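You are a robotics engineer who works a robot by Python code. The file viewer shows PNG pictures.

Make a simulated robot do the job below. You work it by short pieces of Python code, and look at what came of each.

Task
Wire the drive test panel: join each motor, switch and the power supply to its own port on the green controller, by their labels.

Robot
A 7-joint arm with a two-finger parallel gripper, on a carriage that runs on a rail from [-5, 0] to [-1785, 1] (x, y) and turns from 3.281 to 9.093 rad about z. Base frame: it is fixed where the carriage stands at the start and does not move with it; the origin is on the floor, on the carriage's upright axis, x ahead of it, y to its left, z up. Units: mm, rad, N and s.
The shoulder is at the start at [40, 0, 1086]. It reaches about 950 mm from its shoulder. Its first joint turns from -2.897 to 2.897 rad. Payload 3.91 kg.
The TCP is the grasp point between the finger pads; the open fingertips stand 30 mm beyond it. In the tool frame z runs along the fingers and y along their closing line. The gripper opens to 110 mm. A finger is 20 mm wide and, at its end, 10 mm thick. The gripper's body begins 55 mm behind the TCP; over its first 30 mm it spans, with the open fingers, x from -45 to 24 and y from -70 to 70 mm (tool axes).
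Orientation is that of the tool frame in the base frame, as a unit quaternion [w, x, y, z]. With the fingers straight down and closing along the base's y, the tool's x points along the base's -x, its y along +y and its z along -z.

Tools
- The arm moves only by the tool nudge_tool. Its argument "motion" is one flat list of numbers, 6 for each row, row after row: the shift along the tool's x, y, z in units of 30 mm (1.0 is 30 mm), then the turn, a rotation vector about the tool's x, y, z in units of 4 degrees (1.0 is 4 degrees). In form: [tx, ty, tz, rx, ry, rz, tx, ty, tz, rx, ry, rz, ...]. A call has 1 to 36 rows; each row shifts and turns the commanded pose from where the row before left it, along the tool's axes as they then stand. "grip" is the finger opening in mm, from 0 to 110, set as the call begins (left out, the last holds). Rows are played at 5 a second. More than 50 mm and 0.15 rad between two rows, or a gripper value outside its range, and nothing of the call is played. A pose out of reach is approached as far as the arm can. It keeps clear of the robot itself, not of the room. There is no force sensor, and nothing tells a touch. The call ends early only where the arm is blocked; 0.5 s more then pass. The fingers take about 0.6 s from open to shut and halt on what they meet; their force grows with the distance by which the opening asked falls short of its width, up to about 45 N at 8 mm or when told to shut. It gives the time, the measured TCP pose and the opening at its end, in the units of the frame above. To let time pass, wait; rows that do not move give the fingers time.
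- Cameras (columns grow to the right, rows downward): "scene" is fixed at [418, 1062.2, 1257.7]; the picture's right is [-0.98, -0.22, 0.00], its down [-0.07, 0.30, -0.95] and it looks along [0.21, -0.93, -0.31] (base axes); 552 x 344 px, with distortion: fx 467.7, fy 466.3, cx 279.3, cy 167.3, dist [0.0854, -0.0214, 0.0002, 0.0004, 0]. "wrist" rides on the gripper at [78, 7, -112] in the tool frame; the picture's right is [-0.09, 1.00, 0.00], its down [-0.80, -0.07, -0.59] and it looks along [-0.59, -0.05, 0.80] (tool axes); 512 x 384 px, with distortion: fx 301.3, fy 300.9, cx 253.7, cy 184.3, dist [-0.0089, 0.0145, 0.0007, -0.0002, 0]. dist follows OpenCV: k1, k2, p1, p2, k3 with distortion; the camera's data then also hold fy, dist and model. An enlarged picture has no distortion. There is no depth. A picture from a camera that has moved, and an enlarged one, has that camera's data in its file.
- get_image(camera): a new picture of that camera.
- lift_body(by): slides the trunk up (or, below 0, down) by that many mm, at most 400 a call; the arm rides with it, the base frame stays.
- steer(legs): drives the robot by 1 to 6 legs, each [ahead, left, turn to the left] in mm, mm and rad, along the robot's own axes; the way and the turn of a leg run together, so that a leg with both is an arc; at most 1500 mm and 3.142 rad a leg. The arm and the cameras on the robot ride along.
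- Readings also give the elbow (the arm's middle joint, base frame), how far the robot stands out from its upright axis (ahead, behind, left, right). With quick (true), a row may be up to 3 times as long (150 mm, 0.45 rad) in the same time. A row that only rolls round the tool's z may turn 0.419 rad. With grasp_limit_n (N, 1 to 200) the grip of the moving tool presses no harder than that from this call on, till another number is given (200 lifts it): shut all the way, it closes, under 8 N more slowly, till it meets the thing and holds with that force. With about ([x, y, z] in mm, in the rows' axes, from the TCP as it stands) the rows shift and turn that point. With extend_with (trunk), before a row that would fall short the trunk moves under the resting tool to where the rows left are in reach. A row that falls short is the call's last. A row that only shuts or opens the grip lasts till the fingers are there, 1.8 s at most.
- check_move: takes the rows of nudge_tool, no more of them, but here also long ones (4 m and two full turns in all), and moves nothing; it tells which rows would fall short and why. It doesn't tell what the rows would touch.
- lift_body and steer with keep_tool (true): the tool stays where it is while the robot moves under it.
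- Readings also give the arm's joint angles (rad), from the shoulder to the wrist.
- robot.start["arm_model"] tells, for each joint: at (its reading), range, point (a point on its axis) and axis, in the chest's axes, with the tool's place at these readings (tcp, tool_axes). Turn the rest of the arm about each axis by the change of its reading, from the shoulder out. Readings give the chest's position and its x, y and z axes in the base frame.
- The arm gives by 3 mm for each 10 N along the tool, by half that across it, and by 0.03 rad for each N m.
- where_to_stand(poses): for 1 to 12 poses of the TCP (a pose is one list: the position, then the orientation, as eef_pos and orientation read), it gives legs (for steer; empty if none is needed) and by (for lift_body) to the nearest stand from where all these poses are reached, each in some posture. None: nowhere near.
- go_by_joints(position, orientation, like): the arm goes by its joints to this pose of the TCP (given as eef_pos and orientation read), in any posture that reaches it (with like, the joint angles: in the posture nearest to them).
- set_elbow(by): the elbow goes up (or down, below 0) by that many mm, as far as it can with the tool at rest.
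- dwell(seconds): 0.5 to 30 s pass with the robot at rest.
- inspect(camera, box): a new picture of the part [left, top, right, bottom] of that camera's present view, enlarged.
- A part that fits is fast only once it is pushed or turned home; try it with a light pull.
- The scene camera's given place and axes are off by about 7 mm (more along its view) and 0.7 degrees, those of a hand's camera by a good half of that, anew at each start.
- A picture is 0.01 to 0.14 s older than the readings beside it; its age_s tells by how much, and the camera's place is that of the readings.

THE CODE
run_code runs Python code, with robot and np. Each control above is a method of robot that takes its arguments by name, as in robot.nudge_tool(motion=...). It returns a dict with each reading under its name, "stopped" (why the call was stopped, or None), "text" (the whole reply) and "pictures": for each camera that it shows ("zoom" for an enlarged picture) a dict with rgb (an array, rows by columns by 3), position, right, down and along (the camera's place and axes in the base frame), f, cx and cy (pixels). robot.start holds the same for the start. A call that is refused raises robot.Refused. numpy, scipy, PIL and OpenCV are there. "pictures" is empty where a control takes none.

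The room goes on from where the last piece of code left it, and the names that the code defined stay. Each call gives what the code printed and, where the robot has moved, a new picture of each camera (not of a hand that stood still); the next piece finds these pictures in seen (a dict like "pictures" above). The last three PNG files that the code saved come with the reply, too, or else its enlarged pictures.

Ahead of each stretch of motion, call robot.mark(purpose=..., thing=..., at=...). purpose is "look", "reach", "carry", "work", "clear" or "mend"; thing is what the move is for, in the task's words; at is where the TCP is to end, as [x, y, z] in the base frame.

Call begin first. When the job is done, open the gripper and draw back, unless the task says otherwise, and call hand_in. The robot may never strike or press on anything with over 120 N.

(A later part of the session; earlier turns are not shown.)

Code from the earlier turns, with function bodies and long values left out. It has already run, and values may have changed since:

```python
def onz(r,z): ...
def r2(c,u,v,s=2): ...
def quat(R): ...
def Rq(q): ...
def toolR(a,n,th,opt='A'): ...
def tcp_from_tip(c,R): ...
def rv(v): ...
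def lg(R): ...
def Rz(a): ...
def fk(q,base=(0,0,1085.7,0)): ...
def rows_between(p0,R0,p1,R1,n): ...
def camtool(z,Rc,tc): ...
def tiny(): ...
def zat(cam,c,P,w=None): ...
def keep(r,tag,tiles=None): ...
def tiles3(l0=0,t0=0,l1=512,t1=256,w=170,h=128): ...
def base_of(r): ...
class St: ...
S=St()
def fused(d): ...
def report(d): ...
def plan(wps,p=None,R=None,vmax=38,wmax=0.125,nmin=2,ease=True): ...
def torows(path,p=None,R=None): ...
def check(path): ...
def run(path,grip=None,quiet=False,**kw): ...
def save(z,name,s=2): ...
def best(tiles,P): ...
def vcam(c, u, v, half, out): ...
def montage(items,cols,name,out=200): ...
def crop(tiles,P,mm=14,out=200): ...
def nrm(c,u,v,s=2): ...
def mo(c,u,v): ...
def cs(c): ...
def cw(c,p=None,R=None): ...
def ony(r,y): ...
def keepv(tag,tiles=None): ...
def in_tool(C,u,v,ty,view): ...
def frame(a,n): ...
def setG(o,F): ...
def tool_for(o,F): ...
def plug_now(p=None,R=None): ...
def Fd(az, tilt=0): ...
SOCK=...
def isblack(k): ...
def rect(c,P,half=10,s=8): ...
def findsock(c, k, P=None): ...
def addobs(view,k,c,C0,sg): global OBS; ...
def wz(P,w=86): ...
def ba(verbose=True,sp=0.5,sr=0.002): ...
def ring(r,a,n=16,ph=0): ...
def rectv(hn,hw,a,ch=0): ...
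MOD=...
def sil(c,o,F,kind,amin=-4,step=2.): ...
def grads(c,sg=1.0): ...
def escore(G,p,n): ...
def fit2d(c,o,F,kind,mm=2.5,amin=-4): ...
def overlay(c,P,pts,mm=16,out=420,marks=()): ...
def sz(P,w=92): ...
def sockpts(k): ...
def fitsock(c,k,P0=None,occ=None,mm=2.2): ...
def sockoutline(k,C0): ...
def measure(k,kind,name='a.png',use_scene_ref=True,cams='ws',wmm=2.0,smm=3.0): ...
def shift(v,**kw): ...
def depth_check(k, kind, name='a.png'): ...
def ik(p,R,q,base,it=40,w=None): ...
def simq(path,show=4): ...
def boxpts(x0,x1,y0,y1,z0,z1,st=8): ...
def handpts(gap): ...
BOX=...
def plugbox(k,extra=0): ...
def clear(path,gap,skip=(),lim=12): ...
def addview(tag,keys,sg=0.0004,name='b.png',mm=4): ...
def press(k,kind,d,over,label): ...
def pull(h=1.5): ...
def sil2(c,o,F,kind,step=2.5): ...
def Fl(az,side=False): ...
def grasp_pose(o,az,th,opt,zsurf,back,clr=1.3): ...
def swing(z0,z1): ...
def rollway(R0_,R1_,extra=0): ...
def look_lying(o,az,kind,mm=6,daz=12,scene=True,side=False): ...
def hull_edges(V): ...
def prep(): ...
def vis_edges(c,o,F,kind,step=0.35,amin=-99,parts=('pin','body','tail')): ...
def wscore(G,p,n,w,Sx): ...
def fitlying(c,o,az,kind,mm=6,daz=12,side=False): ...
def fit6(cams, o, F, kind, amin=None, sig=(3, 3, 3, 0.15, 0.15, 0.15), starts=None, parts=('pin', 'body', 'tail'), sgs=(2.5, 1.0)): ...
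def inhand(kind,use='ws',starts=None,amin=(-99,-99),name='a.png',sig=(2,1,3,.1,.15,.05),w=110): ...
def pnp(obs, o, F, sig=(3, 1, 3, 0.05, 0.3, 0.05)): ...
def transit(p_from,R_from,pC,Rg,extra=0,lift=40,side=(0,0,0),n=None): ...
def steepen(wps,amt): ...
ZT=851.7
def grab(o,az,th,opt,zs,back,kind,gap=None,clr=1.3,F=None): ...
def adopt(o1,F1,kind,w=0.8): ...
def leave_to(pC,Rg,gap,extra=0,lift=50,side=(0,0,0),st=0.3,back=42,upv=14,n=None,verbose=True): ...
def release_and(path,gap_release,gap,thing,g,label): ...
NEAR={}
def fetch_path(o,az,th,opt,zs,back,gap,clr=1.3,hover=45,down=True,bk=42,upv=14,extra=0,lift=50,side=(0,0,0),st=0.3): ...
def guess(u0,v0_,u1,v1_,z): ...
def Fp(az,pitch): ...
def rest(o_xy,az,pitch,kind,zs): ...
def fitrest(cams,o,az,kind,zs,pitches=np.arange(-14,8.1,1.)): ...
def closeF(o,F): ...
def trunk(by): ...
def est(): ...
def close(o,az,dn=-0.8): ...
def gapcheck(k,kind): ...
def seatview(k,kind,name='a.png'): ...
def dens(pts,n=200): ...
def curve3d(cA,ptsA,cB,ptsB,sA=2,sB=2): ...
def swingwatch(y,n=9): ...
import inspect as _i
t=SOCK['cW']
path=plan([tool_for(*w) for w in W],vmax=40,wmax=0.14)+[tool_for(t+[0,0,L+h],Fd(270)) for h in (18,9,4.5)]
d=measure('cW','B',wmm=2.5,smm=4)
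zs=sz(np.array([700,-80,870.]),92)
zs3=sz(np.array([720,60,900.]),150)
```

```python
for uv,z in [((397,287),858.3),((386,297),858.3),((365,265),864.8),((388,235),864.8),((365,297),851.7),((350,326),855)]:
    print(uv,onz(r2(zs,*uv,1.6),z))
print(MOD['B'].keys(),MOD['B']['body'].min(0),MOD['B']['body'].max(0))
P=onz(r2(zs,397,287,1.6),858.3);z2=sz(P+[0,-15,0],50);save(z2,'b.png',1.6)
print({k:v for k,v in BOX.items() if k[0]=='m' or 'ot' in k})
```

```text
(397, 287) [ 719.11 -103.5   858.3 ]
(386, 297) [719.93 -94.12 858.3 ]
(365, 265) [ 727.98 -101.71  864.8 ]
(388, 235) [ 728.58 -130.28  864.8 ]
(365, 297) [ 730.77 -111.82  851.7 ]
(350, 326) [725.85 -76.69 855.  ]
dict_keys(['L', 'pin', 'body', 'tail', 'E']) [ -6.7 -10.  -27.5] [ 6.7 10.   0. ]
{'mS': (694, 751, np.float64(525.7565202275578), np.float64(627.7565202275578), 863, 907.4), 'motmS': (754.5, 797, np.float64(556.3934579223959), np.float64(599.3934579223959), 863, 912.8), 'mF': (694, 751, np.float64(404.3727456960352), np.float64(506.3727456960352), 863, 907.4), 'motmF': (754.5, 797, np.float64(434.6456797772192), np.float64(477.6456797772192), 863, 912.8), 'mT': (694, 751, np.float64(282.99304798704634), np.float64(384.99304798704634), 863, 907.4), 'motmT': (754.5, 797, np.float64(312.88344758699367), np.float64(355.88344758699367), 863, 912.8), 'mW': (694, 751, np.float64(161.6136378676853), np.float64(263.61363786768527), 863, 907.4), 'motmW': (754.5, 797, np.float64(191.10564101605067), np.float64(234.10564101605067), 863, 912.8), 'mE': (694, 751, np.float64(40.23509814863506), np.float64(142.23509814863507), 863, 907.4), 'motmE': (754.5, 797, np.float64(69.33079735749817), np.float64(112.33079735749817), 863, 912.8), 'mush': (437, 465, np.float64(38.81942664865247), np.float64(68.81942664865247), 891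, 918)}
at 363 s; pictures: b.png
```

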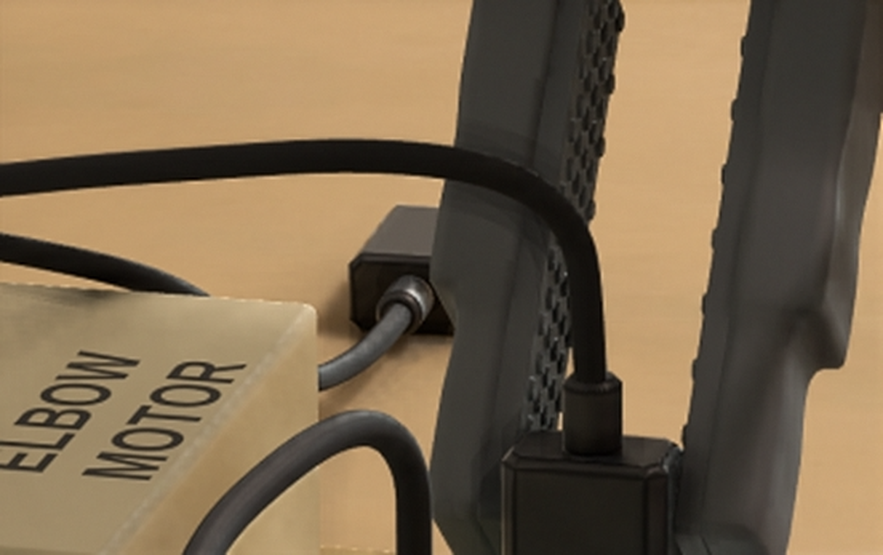

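```python
o2=np.array([719.,-132,858.3]);az2=269.
g,Rg,path=fetch_path(o2,az2,40,'A',ZT,13.5,34,clr=1.2,hover=50,down=False,bk=42,upv=14,lift=25,st=0)
for p,R in path: print(p.round(),R[:,2].round(2))
if 'every row' in check(path):
    release_and(path,26,34,'other plug of the WRIST MOTOR cable',g,'black plug in the WRIST MOTOR port')
    o,az=look_lying(o2,az2,'B',mm=10,daz=16,scene=False)
    save(sz(np.array([720,-40,890.]),110),'b.png',1.6)
```

```text
15 every row is in reach {('finger', 'table'): (1.7, 15), ('finger', 'plugcW'): (5.5, 0)}
[629. 135. 960.] [ 0.    0.64 -0.76]
[629. 118. 989.] [ 0.    0.65 -0.76]
[635.  91. 991.] [-0.    0.55 -0.83]
[643.  75. 991.] [-0.    0.44 -0.9 ]
[651.  61. 991.] [-0.    0.32 -0.95]
[658.  47. 991.] [-0.01  0.19 -0.98]
[665.  32. 990.] [-0.01  0.06 -1.  ]
[672.  15. 986.] [-0.01 -0.07 -1.  ]
[680.  -3. 980.] [-0.01 -0.2  -0.98]
[688. -22. 973.] [-0.01 -0.32 -0.95]
[696. -40. 965.] [-0.01 -0.44 -0.9 ]
[703. -58. 955.] [-0.01 -0.55 -0.83]
[711. -75. 945.] [-0.01 -0.66 -0.75]
[717. -89. 935.] [-0.01 -0.73 -0.68]
[720. -96. 930.] [-0.01 -0.77 -0.64]
t 367.1 cmd [719.64 -95.52 929.84] meas-cmd [-1.14 -0.28  1.66] fk-cmd [-0.7  -0.86  0.09] rot [-0.3  -5.8  -1.68] gap 33.9 q [-0.01  1.46 -1.21  0.98  0.37  1.11 -1.64] trunk 1103.9 stopped None
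wrist [ 723.21 -136.46  858.3 ] 271.75
at 367 s; pictures: scene, wrist, a.png, b.png
```

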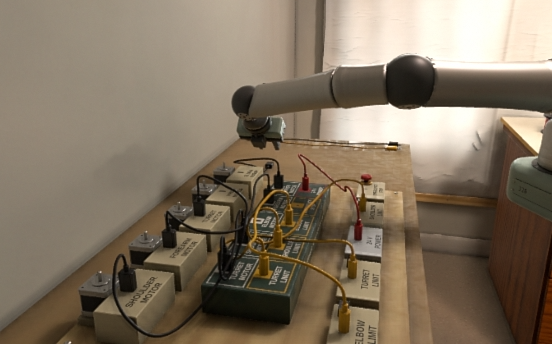

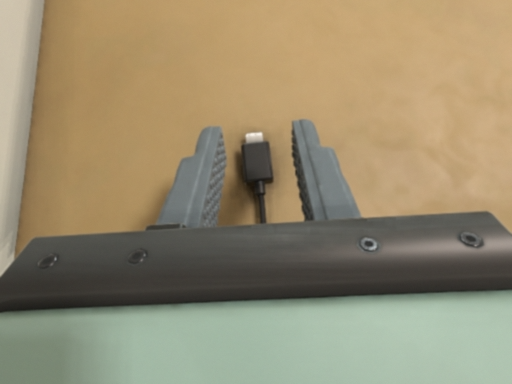

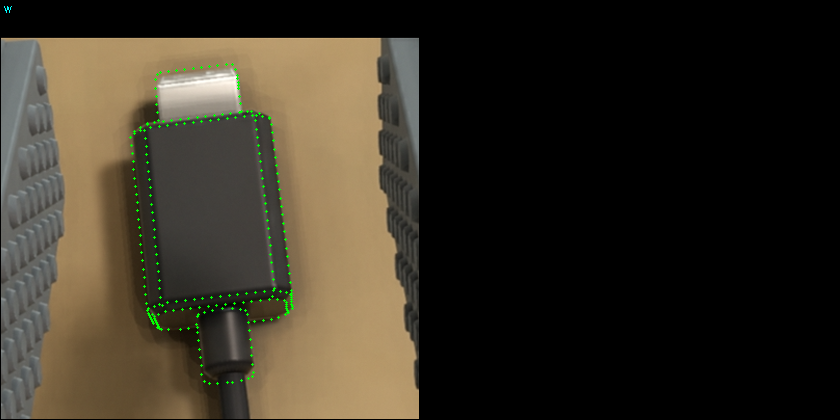

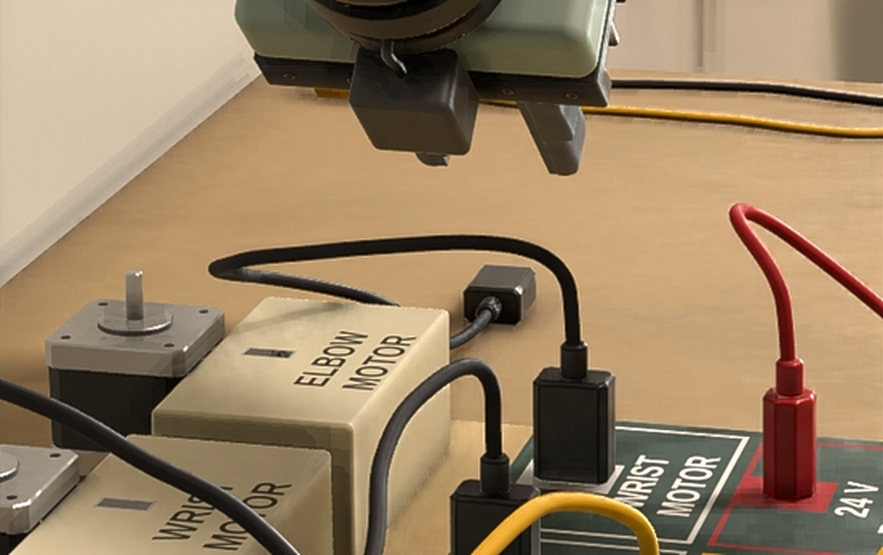

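```python
mid=o-12*Fl(az)[:,2]
c1=wz(mid,110);c2=sz(mid,60)
o3,az3,pt,F3=fitrest([c1],o,az,'B',ZT)
o4,az4,pt4,F4=fitrest([c1,c2],o,az,'B',ZT)
est()
```

```text
pitch score [(np.float64(-4.0), 0.77), (np.float64(-5.0), 0.77), (np.float64(-6.0), 0.76), (np.float64(-3.0), 0.75), (np.float64(-9.0), 0.75), (np.float64(-2.0), 0.74)]
[ 723.19 -135.87  858.31] 271.90507245895924 -4.0
pitch score [(np.float64(8.0), 0.42), (np.float64(7.0), 0.42), (np.float64(6.0), 0.39), (np.float64(0.0), 0.36), (np.float64(5.0), 0.36), (np.float64(1.0), 0.34)]
[ 723.25 -136.41  862.04] 271.9447744117207 8.0
eef,cam,fk - cmd [-1.14 -0.28  1.66 -1.56 -0.65  0.81 -0.7  -0.86  0.09] mean [-1.13 -0.6   0.85]
at 367 s; pictures: a.png
```

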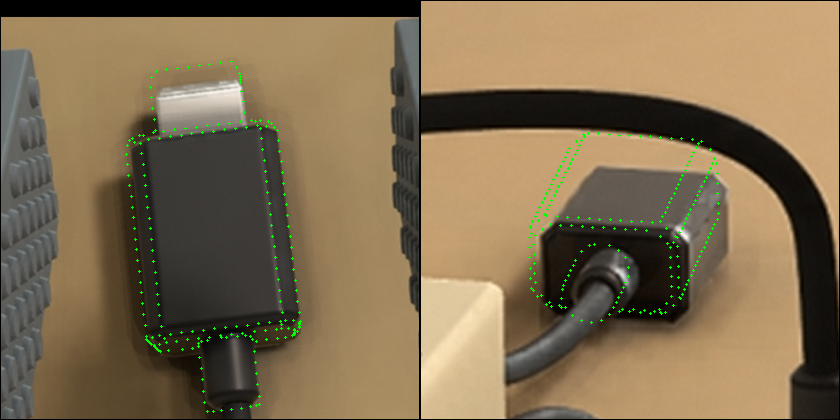

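```python
o=np.array([723.2,-136.3,858.3]);az=271.8
g,Rg=grasp_pose(o,az,40,'A',ZT,13.8,1.2);g=g+[0.5,0,0]
robot.mark(purpose='reach',thing='other plug of the WRIST MOTOR cable',at=list(g))
run(plan([(g+[0,0,18],Rg)],vmax=20,ease=False)+[(g+[0,0,h],Rg) for h in (8,2.5,0)])
close(o,az,-0.4);print(S.r['finger_gap'],S.Go)
t=SOCK['mW'];L=MOD['B']['L'];print(t,L)
o1,F1=inhand('B','w')
save(sz(np.array([700,150,930.]),150),'b.png',1.6)
```

```text
t 368.3 cmd [722.54 -99.54 879.84] meas-cmd [-2.24 -0.76  0.96] fk-cmd [-0.52 -1.51  0.43] rot [ 2.33 -0.83  0.2 ] gap 33.9 q [ 0.01  1.52 -1.17  0.98  0.36  1.03 -1.62] trunk 1103.9 stopped None
t 368.8 cmd [722.54 -99.54 879.84] meas-cmd [-2.24 -0.66  0.96] fk-cmd [-0.28 -0.13  0.43] rot [ 2.33 -0.83  0.2 ] gap 18.9 q [ 0.    1.52 -1.17  0.98  0.36  1.03 -1.62] trunk 1103.9 stopped None
18.9 [ 6.82  0.15 42.27]
[735.21 212.61 907.14] 9.5
shift [-0.83 -0.03  0.57] turn deg [-0.38 -3.3   2.14]
at 369 s; pictures: scene, wrist, a.png, b.png
```

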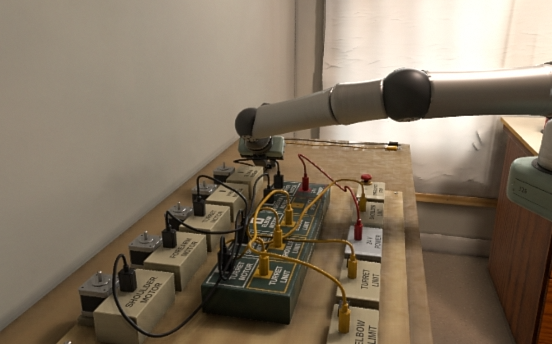

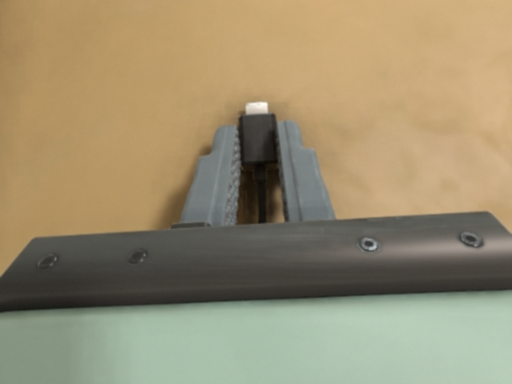

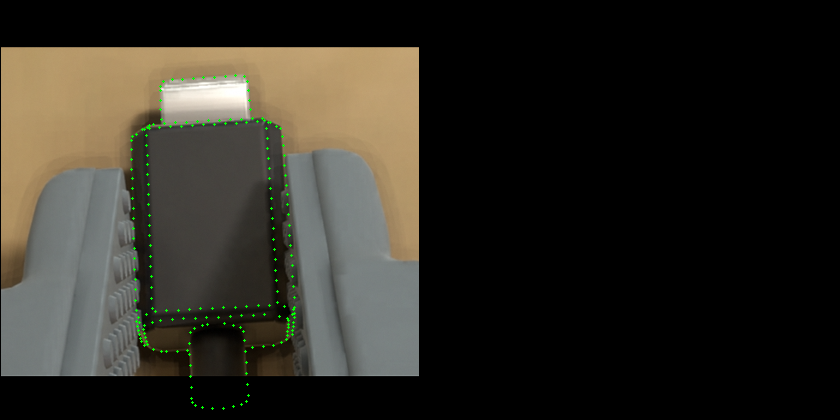

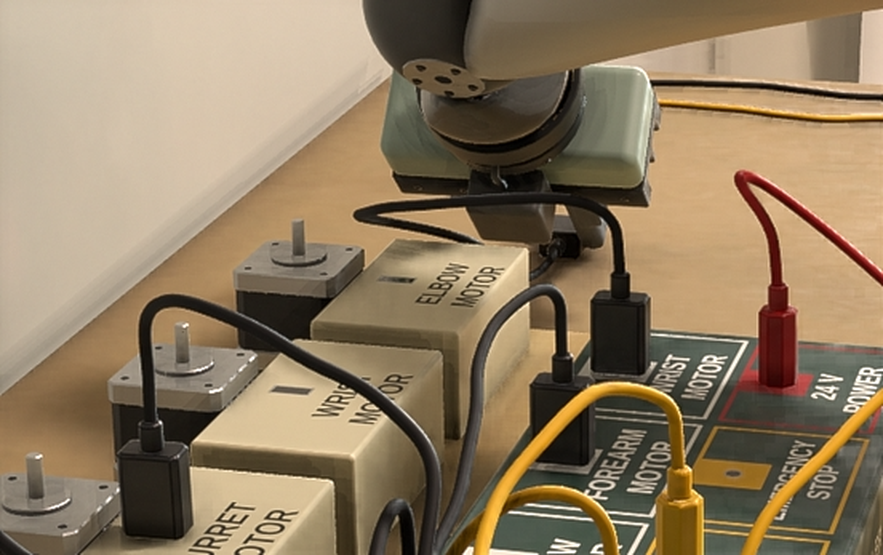

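```python
x,y=o[:2]
W=[((x,y+2,900),Fd(271.5,87)),((x,y+35,1000),Fd(271,58)),((726,30,1075),Fd(270,24)),((733,165,1050),Fd(270,3)),(t+[0,0,L+45],Fd(270))]
path=plan([tool_for(*w) for w in W],vmax=38,wmax=0.13)+[tool_for(t+[0,0,L+h],Fd(270)) for h in (28,15,8,4.5)]
print(len(path),check(path),clear(path,18.6,lim=15))
if 'every row' in check(path):
    robot.mark(purpose='carry',thing='black plug to the WRIST MOTOR socket',at=list(path[-1][0]))
    run(path)
    d=measure('mW','B',wmm=2.5,smm=4)
    save(sz(np.array([690,220,930.]),150),'b.png',1.6)
```

```text
22 every row is in reach {}
t 373.7 cmd [735.36 190.66 957.91] meas-cmd [-0.96 -0.36 -0.21] fk-cmd [-1.38  0.21  1.12] rot [ 2.19 -0.36 -3.14] gap 18.9 q [ 0.25  1.17 -0.47  0.89  1.18  1.35 -1.94] trunk 1108.5 stopped None
w plug shift mm [0.17 0.23] socket shift mm [-1.38 -1.  ]
s plug shift mm [0.25 0.76] socket shift mm [-0.08 -0.05]
tip - socket [-1.3   2.43  4.66] correction [-1.3   2.43  0.16] resid [-0.08  0.01  0.07  0.  ]
at 374 s; pictures: scene, wrist, a.png, b.png
```

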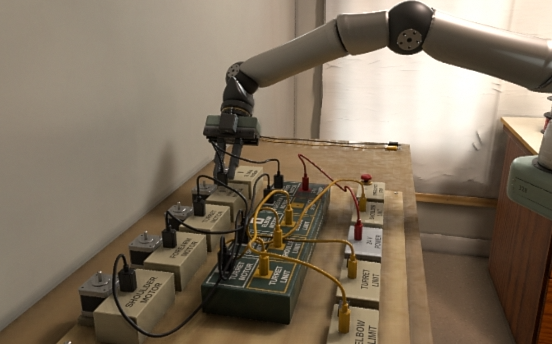

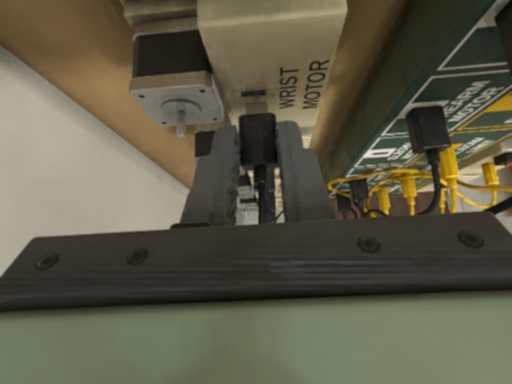

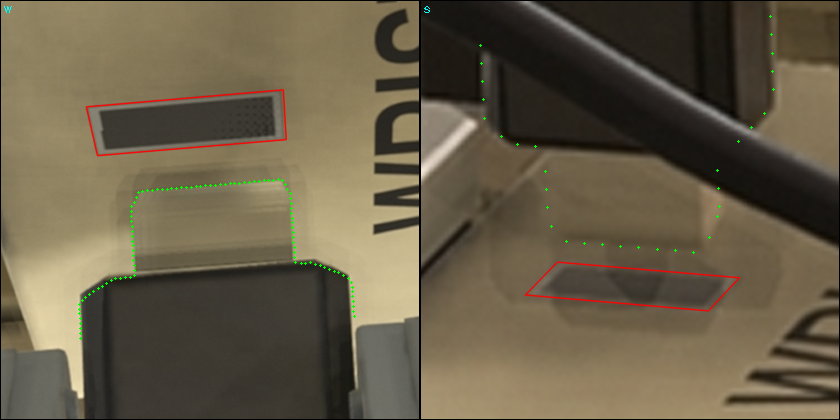

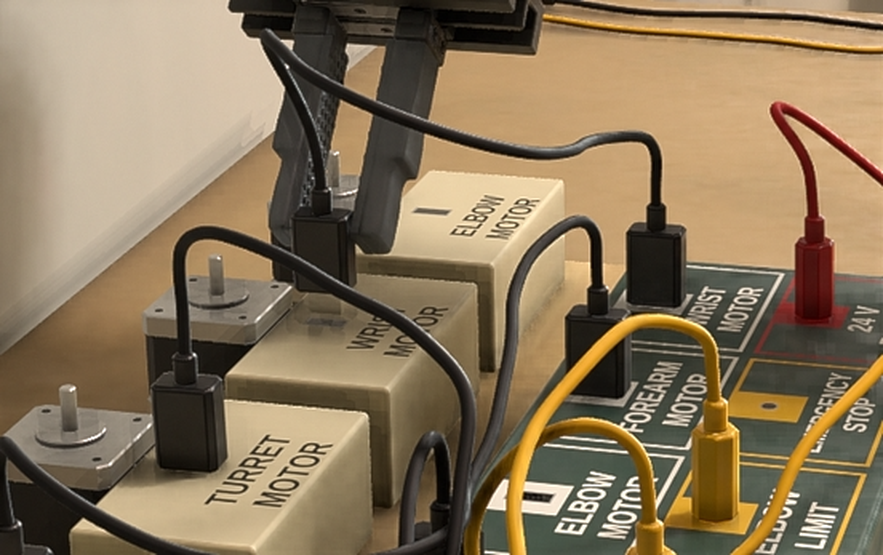

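```python
o1,F1=inhand('B','ws',name='b.png')
press('mW','B',d,6.6,'black plug into the WRIST MOTOR socket')
seatview('mW','B')
```

```text
shift [-1.09  0.28  0.48] turn deg [-0.25  0.81 -2.29]
t 375.5 cmd [736.67 188.23 937.15] meas-cmd [-1.27 -0.23  6.65] fk-cmd [-1.47 -1.18  7.04] rot [ 7.99 -4.47 -0.12] gap 18.9 q [ 0.26  1.19 -0.46  0.88  1.19  1.34 -1.96] trunk 1108.2 stopped None
gap 0.1
at 376 s; pictures: scene, wrist, b.png, a.png
```

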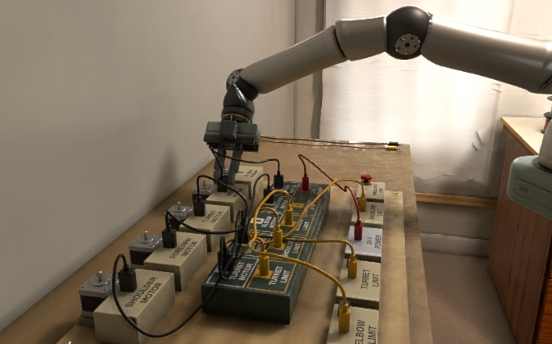

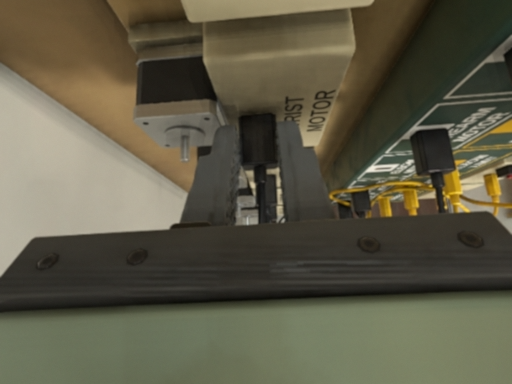

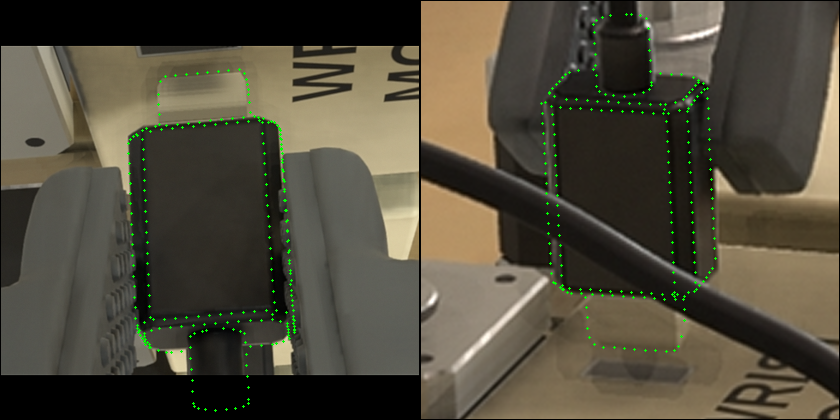

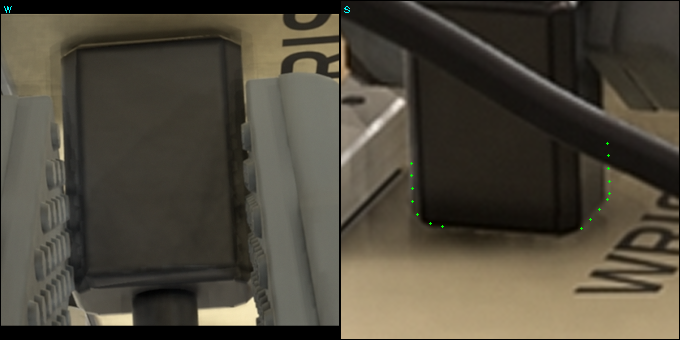

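```python
pull(1.7);print('gap',gapcheck('mW','B'));plugbox('mW',10)
zs=sz(np.array([715,210,970.]),110);save(zs,'a.png',1.6)
o2=NEAR['Y4'][0]+[2,0,0];az2=float(NEAR['Y4'][1])+0.8
g,Rg,path=fetch_path(o2,az2,40,'A',ZT,11.5,26,clr=1.2,hover=45,down=False,bk=45,upv=14,lift=50)
for p,R in path: print(p.round(),R[:,2].round(2))
```

```text
t 376.2 cmd [736.67 188.23 945.45] meas-cmd [-1.17  0.27 -1.25] fk-cmd [-1.41  0.49 -2.48] rot [-2.28 -2.17 -2.3 ] gap 18.9 q [ 0.26  1.19 -0.46  0.89  1.18  1.34 -1.95] trunk 1105.8 stopped None
gap 0.1
20 every row is in reach {('finger', 'table'): (1.7, 20), ('finger', 'plugmW'): (1.6, 0)}
[737. 181. 963.] [ 0.    0.64 -0.77]
[737. 163. 992.] [ 0.    0.64 -0.76]
[ 728.  128. 1002.] [-0.02  0.61 -0.79]
[ 709.   95. 1007.] [-0.05  0.56 -0.83]
[ 688.   65. 1011.] [-0.09  0.51 -0.86]
[ 667.   37. 1013.] [-0.14  0.46 -0.88]
[ 647.    9. 1014.] [-0.19  0.41 -0.89]
[ 629.  -19. 1014.] [-0.23  0.36 -0.9 ]
[ 610.  -49. 1013.] [-0.28  0.33 -0.9 ]
[ 591.  -82. 1010.] [-0.32  0.3  -0.9 ]
[ 571. -114. 1005.] [-0.35  0.27 -0.9 ]
[ 552. -146. 1000.] [-0.38  0.25 -0.89]
[ 532. -178.  994.] [-0.42  0.22 -0.88]
[ 513. -211.  987.] [-0.46  0.18 -0.87]
[ 493. -242.  978.] [-0.52  0.14 -0.84]
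[ 475. -273.  968.] [-0.58  0.1  -0.81]
[ 457. -303.  956.] [-0.64  0.06 -0.76]
[ 439. -332.  942.] [-0.7   0.03 -0.71]
[ 424. -356.  931.] [-0.75  0.02 -0.67]
[ 417. -368.  925.] [-0.77  0.01 -0.64]
at 376 s; pictures: scene, wrist, a.png
```

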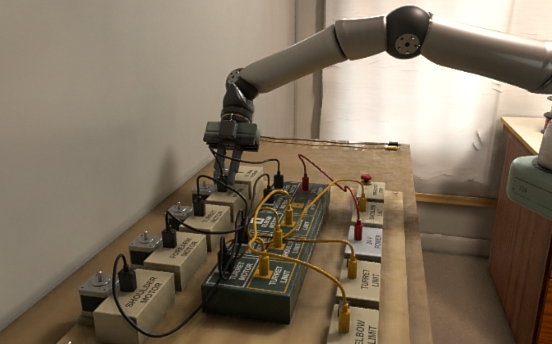

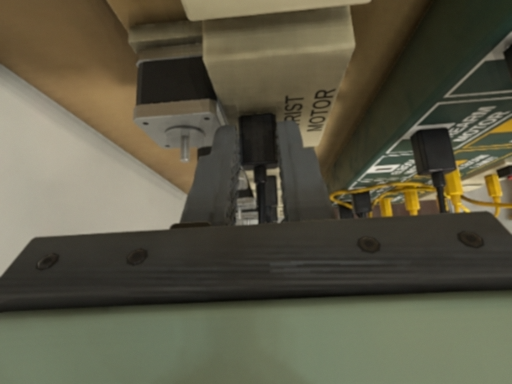

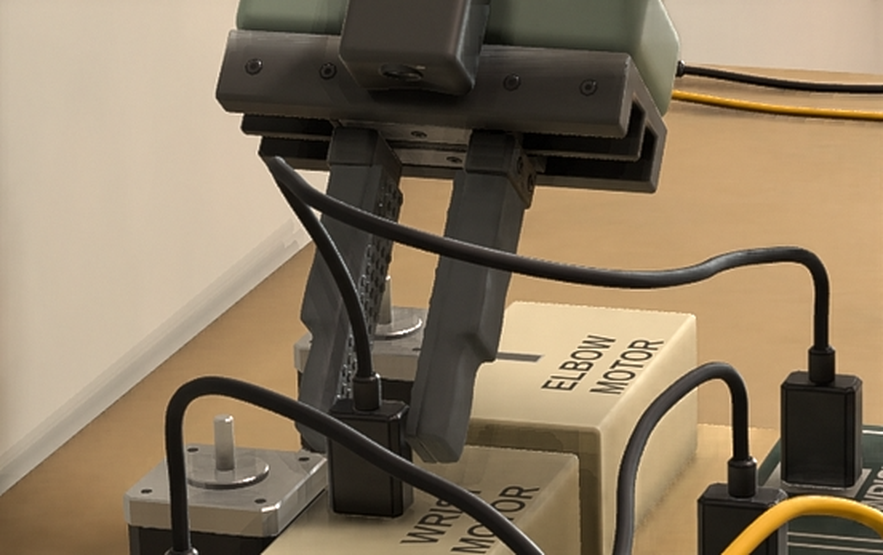

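```python
release_and(path,24.5,26,'yellow cable for EMERGENCY STOP',g,'black plug in the WRIST MOTOR socket')
o,az=look_lying(o2,az2,'Y',scene=False)
save(sz(np.array([600,230,930.]),220),'b.png',1.6)
save(sz(np.array([470,130,920.]),92),'c.png',1.6)
```

```text
t 381.2 cmd [ 417.15 -368.09  924.84] meas-cmd [-0.45 -0.31  1.16] fk-cmd [-2.42 -0.81  2.48] rot [ 1.46  0.94 -3.96] gap 25.7 q [ 0.63  1.43 -1.18  1.12  0.47  1.69 -1.09] trunk 1108.4 stopped None
wrist [ 382.9  -367.31  858.3 ] 177.8
at 381 s; pictures: scene, wrist, a.png, b.png, c.png
```

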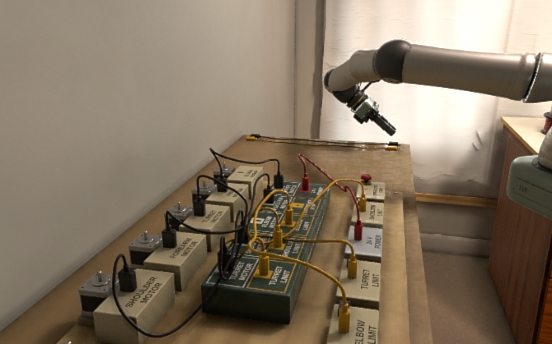

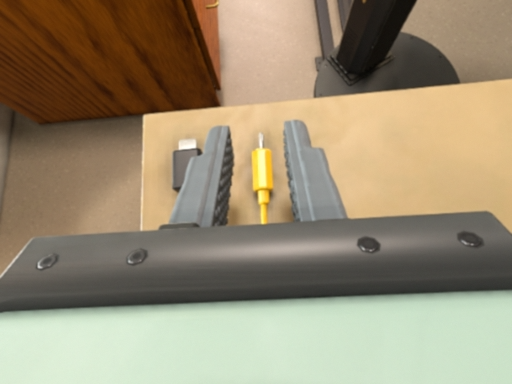

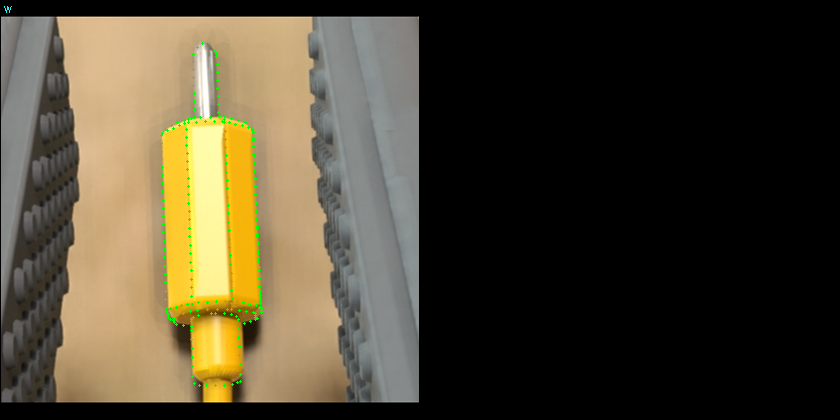

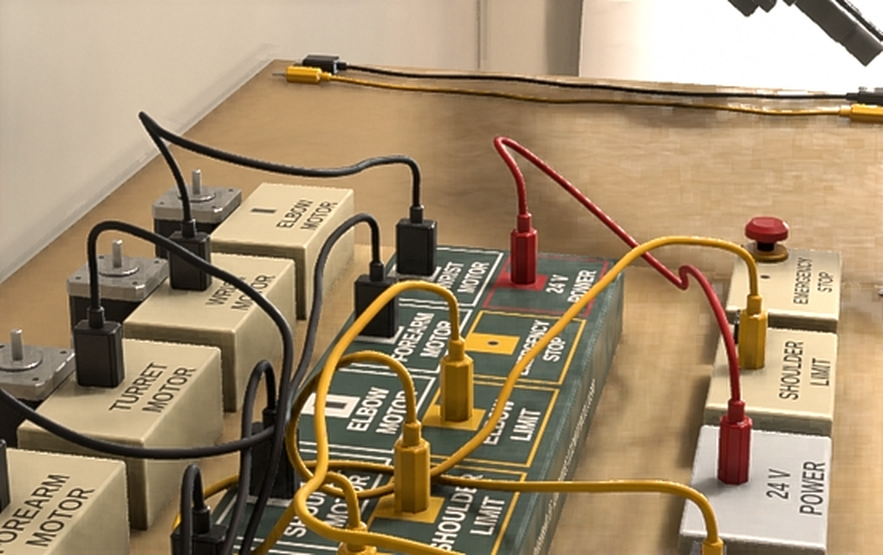

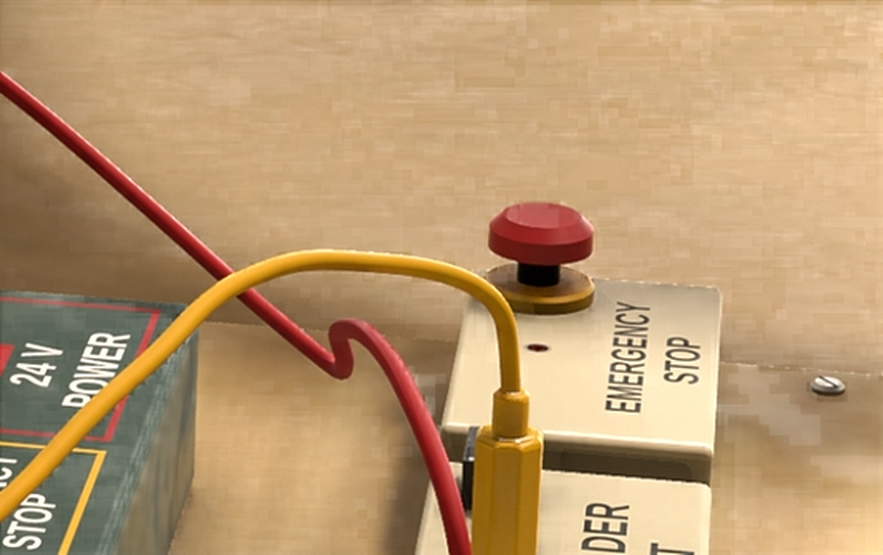

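```python
az=178.3
g,Rg=grasp_pose(o,az,40,'A',ZT,13,1.2);g=g+[0.8,0.3,0]
robot.mark(purpose='reach',thing='yellow cable for EMERGENCY STOP',at=list(g))
run(plan([(g+[0,0,18],Rg)],vmax=20,ease=False)+[(g+[0,0,h],Rg) for h in (8,2.5,0)])
close(o,az,-0.4);print(S.r['finger_gap'],S.Go)
t=SOCK['sES'];L=MOD['Y']['L'];print(t,L)
for a_ in (180,170,160,150,140):
    for gp in (11.7,21): print(a_,gp,clear([tool_for(t+[0,0,h],Fd(a_)) for h in (20,10,0,-3)],gp,lim=25))
o1,F1=inhand('Y','w')
```

```text
t 382.5 cmd [ 419.67 -368.08  879.84] meas-cmd [-1.17 -0.02 -0.04] fk-cmd [-0.97 -0.35  1.44] rot [ 1.57 -0.88  4.65] gap 25.7 q [ 0.65  1.51 -1.15  1.07  0.53  1.67 -1.04] trunk 1111.1 stopped None
t 383.1 cmd [ 419.67 -368.08  879.84] meas-cmd [-1.17 -0.22  0.06] fk-cmd [-1.04 -0.3   1.15] rot [ 0.02  0.95 -3.44] gap 11.7 q [ 0.65  1.51 -1.15  1.07  0.53  1.67 -1.03] trunk 1111.1 stopped None
11.7 [ 6.83  0.15 42.27]
[450.66  91.51 891.53] 13.3
180 11.7 {('finger', 'sES'): (4.2, 3), ('finger', 'mush'): (6.7, 1)}
180 21 {('finger', 'sES'): (4.2, 3), ('finger', 'mush'): (2.0, 1)}
170 11.7 {('finger', 'sES'): (4.2, 3), ('finger', 'mush'): (6.1, 2)}
170 21 {('finger', 'sES'): (4.2, 3), ('finger', 'mush'): (1.5, 2)}
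160 11.7 {('finger', 'sES'): (4.2, 3), ('finger', 'mush'): (5.9, 2)}
160 21 {('finger', 'sES'): (4.2, 3), ('finger', 'mush'): (1.6, 2)}
150 11.7 {('finger', 'sES'): (4.2, 3), ('finger', 'mush'): (6.3, 2)}
150 21 {('finger', 'sES'): (4.2, 3), ('finger', 'mush'): (2.3, 2)}
140 11.7 {('finger', 'sES'): (4.2, 3), ('finger', 'mush'): (7.2, 2)}
140 21 {('finger', 'sES'): (4.2, 3), ('finger', 'mush'): (3.7, 2)}
shift [-0.43 -0.29  0.68] turn deg [ 1.49 -1.04 -1.32]
at 383 s; pictures: scene, wrist, a.png
```

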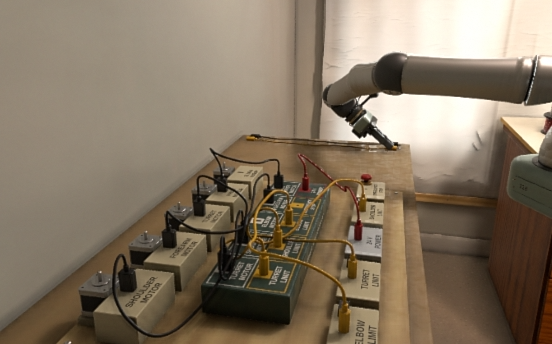

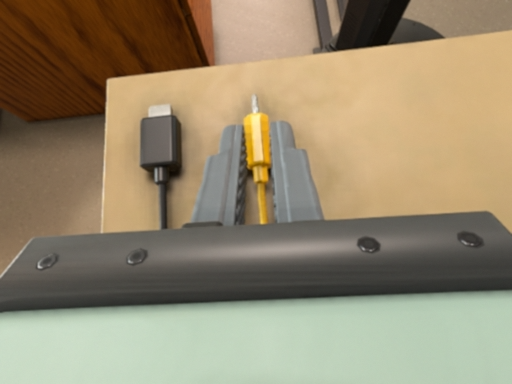

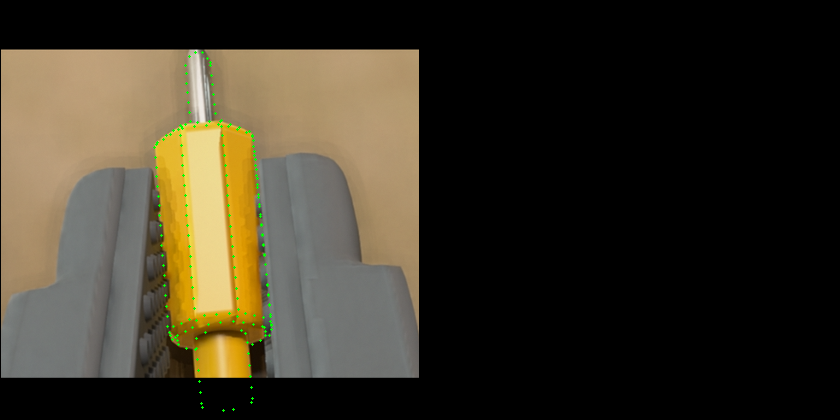

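```python
def mushclear(poses,gp):
    Hp=np.concatenate(list(handpts(gp).values()));Wp=np.concatenate([p+Hp@R.T for p,R in poses])
    r_=np.hypot(Wp[:,0]-451,Wp[:,1]-53.8)-15;h_=Wp[:,2]-918
    return float(np.hypot(np.maximum(r_,0),np.maximum(h_,0)).min())
for a_ in (180,165,150,135): print(a_,[round(mushclear([tool_for(t+[0,0,h],Fd(a_)) for h in (20,10,0,-3)],gp),1) for gp in (11.7,19)])
x,y=o[:2];A=150
W=[((x,y,900),Fd(178.3,88)),((402,y+14,1020),Fd(178,55)),((430,y+95,1085),Fd(175,24)),((448,-70,1060),Fd(162,5)),((451,75,1005),Fd(152)),(t+[0,0,L+50],Fd(A))]
path=plan([tool_for(*w) for w in W],vmax=40,wmax=0.14)+[tool_for(t+[0,0,L+h],Fd(A)) for h in (30,16,8,4.5)]
print(len(path),check(path),clear(path,11.7,lim=15),mushclear(path,11.7))
if 'every row' in check(path):
    robot.mark(purpose='carry',thing='yellow plug to the EMERGENCY STOP socket',at=list(path[-1][0]))
    run(path)
    d=measure('sES','Y',wmm=2.5,smm=4)
    save(sz(np.array([470,100,920.]),110),'b.png',1.6)
```

```text
180 [6.7, 3.1]
165 [6.0, 2.4]
150 [6.7, 4.1]
135 [9.3, 7.9]
26 every row is in reach {('finger', 'mush'): (11.4, 25)} 12.561937250644993
t 388.7 cmd [431.59 102.35 946.1 ] meas-cmd [-0.19 -0.75  0.9 ] fk-cmd [-0.98 -0.48 -0.45] rot [-0.1  -0.97  2.81] gap 11.7 q [-1.13  1.23 -1.4   2.46  1.81  0.55 -0.49] trunk 1107.2 stopped None
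w plug shift mm [-0.61 -0.17] socket shift mm [-1.15 -1.17]
s plug shift mm [-0.65 -0.29] socket shift mm [-0.   -0.06]
tip - socket [0.76 0.1  5.01] correction [0.76 0.1  0.51] resid [-0.01 -0.27 -0.08 -0.27]
at 390 s; pictures: scene, wrist, a.png, b.png
```

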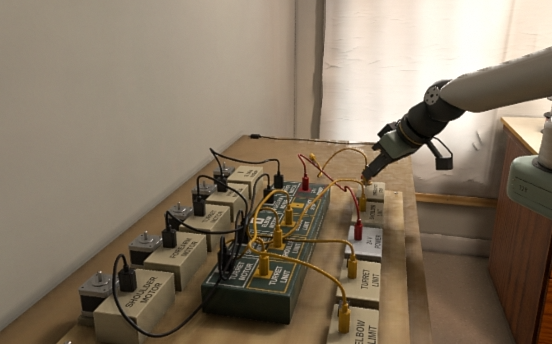

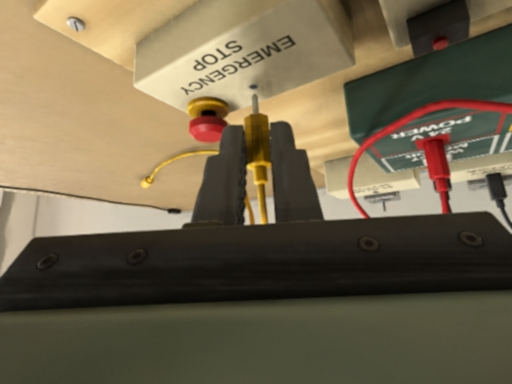

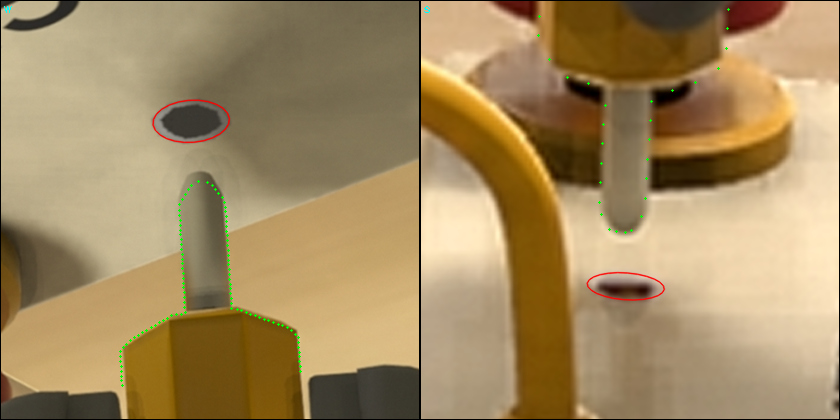

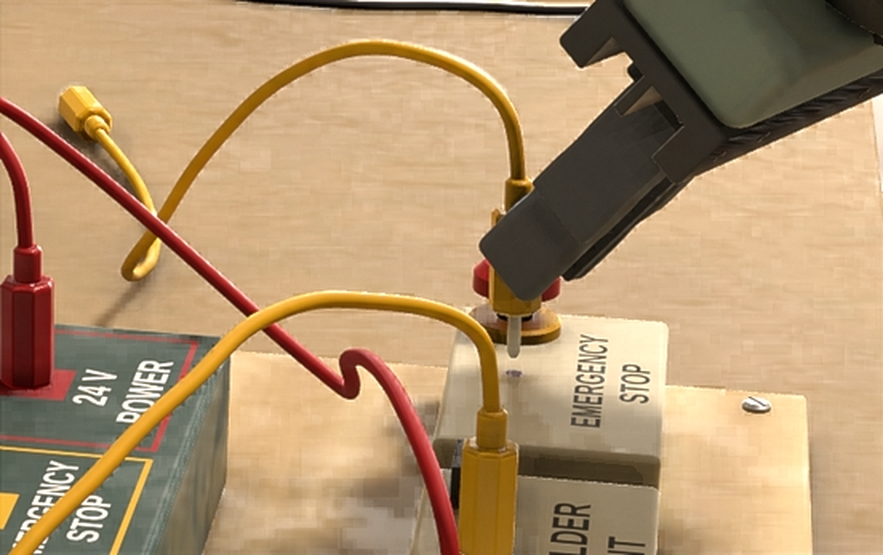

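```python
o1,F1=inhand('Y','ws',name='b.png')
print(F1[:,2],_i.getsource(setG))
G0=(S.Go.copy(),S.GF.copy());setG(o1,F1)
d2=measure('sES','Y',wmm=1.5,smm=2)
print(o1+L*F1[:,2]-t)
```

```text
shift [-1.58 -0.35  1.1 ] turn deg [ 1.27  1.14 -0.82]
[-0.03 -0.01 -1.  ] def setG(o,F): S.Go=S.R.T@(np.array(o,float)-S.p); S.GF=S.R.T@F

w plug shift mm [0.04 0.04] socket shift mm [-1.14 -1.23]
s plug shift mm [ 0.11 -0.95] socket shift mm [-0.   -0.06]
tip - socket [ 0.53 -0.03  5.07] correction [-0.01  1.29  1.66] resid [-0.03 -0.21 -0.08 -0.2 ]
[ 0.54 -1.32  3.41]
at 390 s; pictures: b.png, a.png
```

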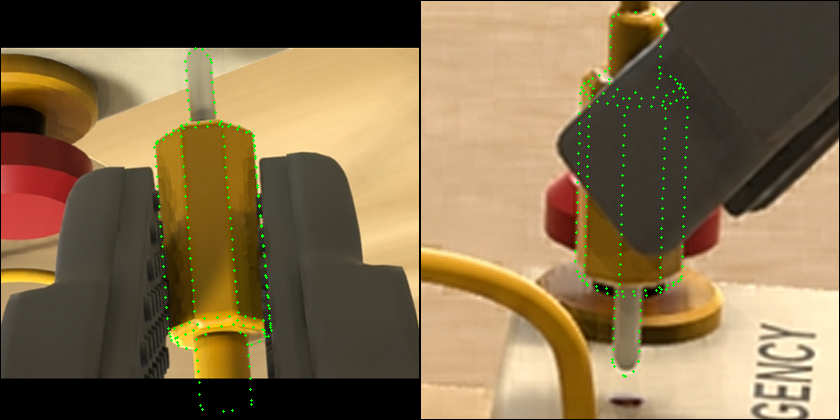

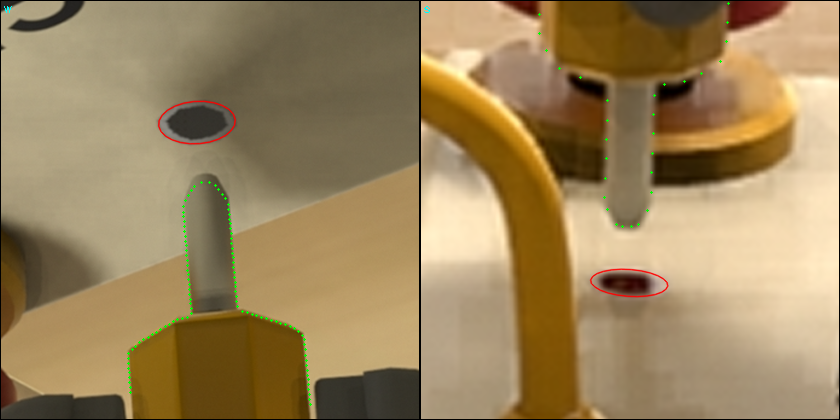

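```python
S.Go,S.GF=G0
press('sES','Y',np.array([0.3,0.1,5.0]),6.5,'yellow plug into the EMERGENCY STOP socket')
seatview('sES','Y')
save(wz(t+[0,-15,15],130),'b.png',1.4)
```

```text
t 391.5 cmd [431.29 102.25 921.3 ] meas-cmd [-1.89  0.25  5.3 ] fk-cmd [-1.87 -0.29  5.39] rot [ -7.67 -14.69   1.27] gap 11.7 q [-1.12  1.28 -1.35  2.46  1.92  0.55 -0.53] trunk 1107.4 stopped None
gap 3.8
at 392 s; pictures: scene, wrist, a.png, b.png
```

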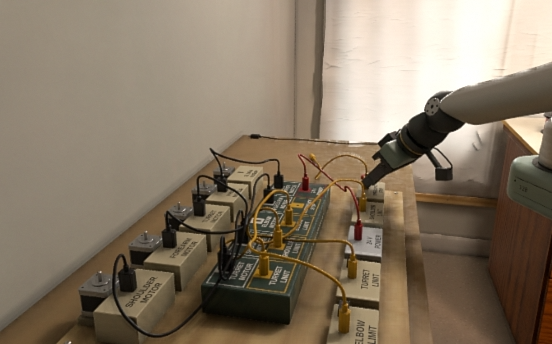

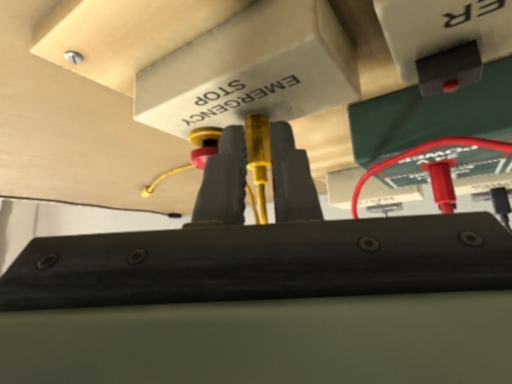

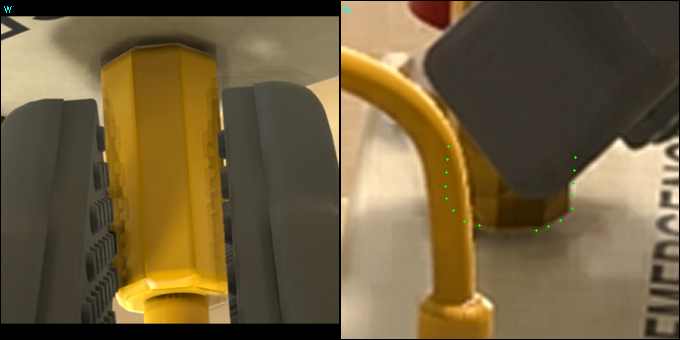

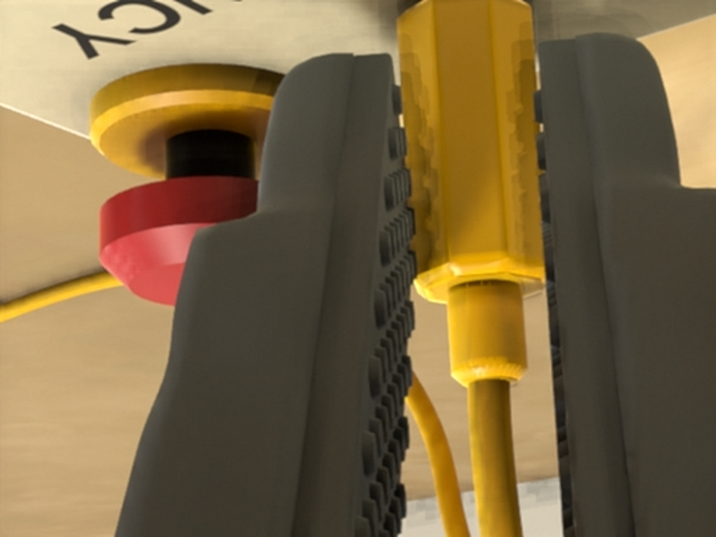

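```python
pull(1.7);seatview('sES','Y');plugbox('sES',10)
zs=sz(np.array([600,-150,865.]),60);save(zs,'b.png',1.6)
zw=cw(robot.inspect(camera='wrist',box=[105,150,225,240])['pictures']['zoom']);save(zw,'c.png',1.6)
```

```text
t 392.2 cmd [431.29 102.25 929.5 ] meas-cmd [-0.69  0.95 -0.9 ] fk-cmd [-1.43 -0.57 -2.05] rot [-3.91  1.99  3.13] gap 11.7 q [-1.11  1.27 -1.36  2.46  1.88  0.55 -0.52] trunk 1106.9 stopped None
gap 3.8
at 392 s; pictures: scene, wrist, a.png, b.png, c.png
```

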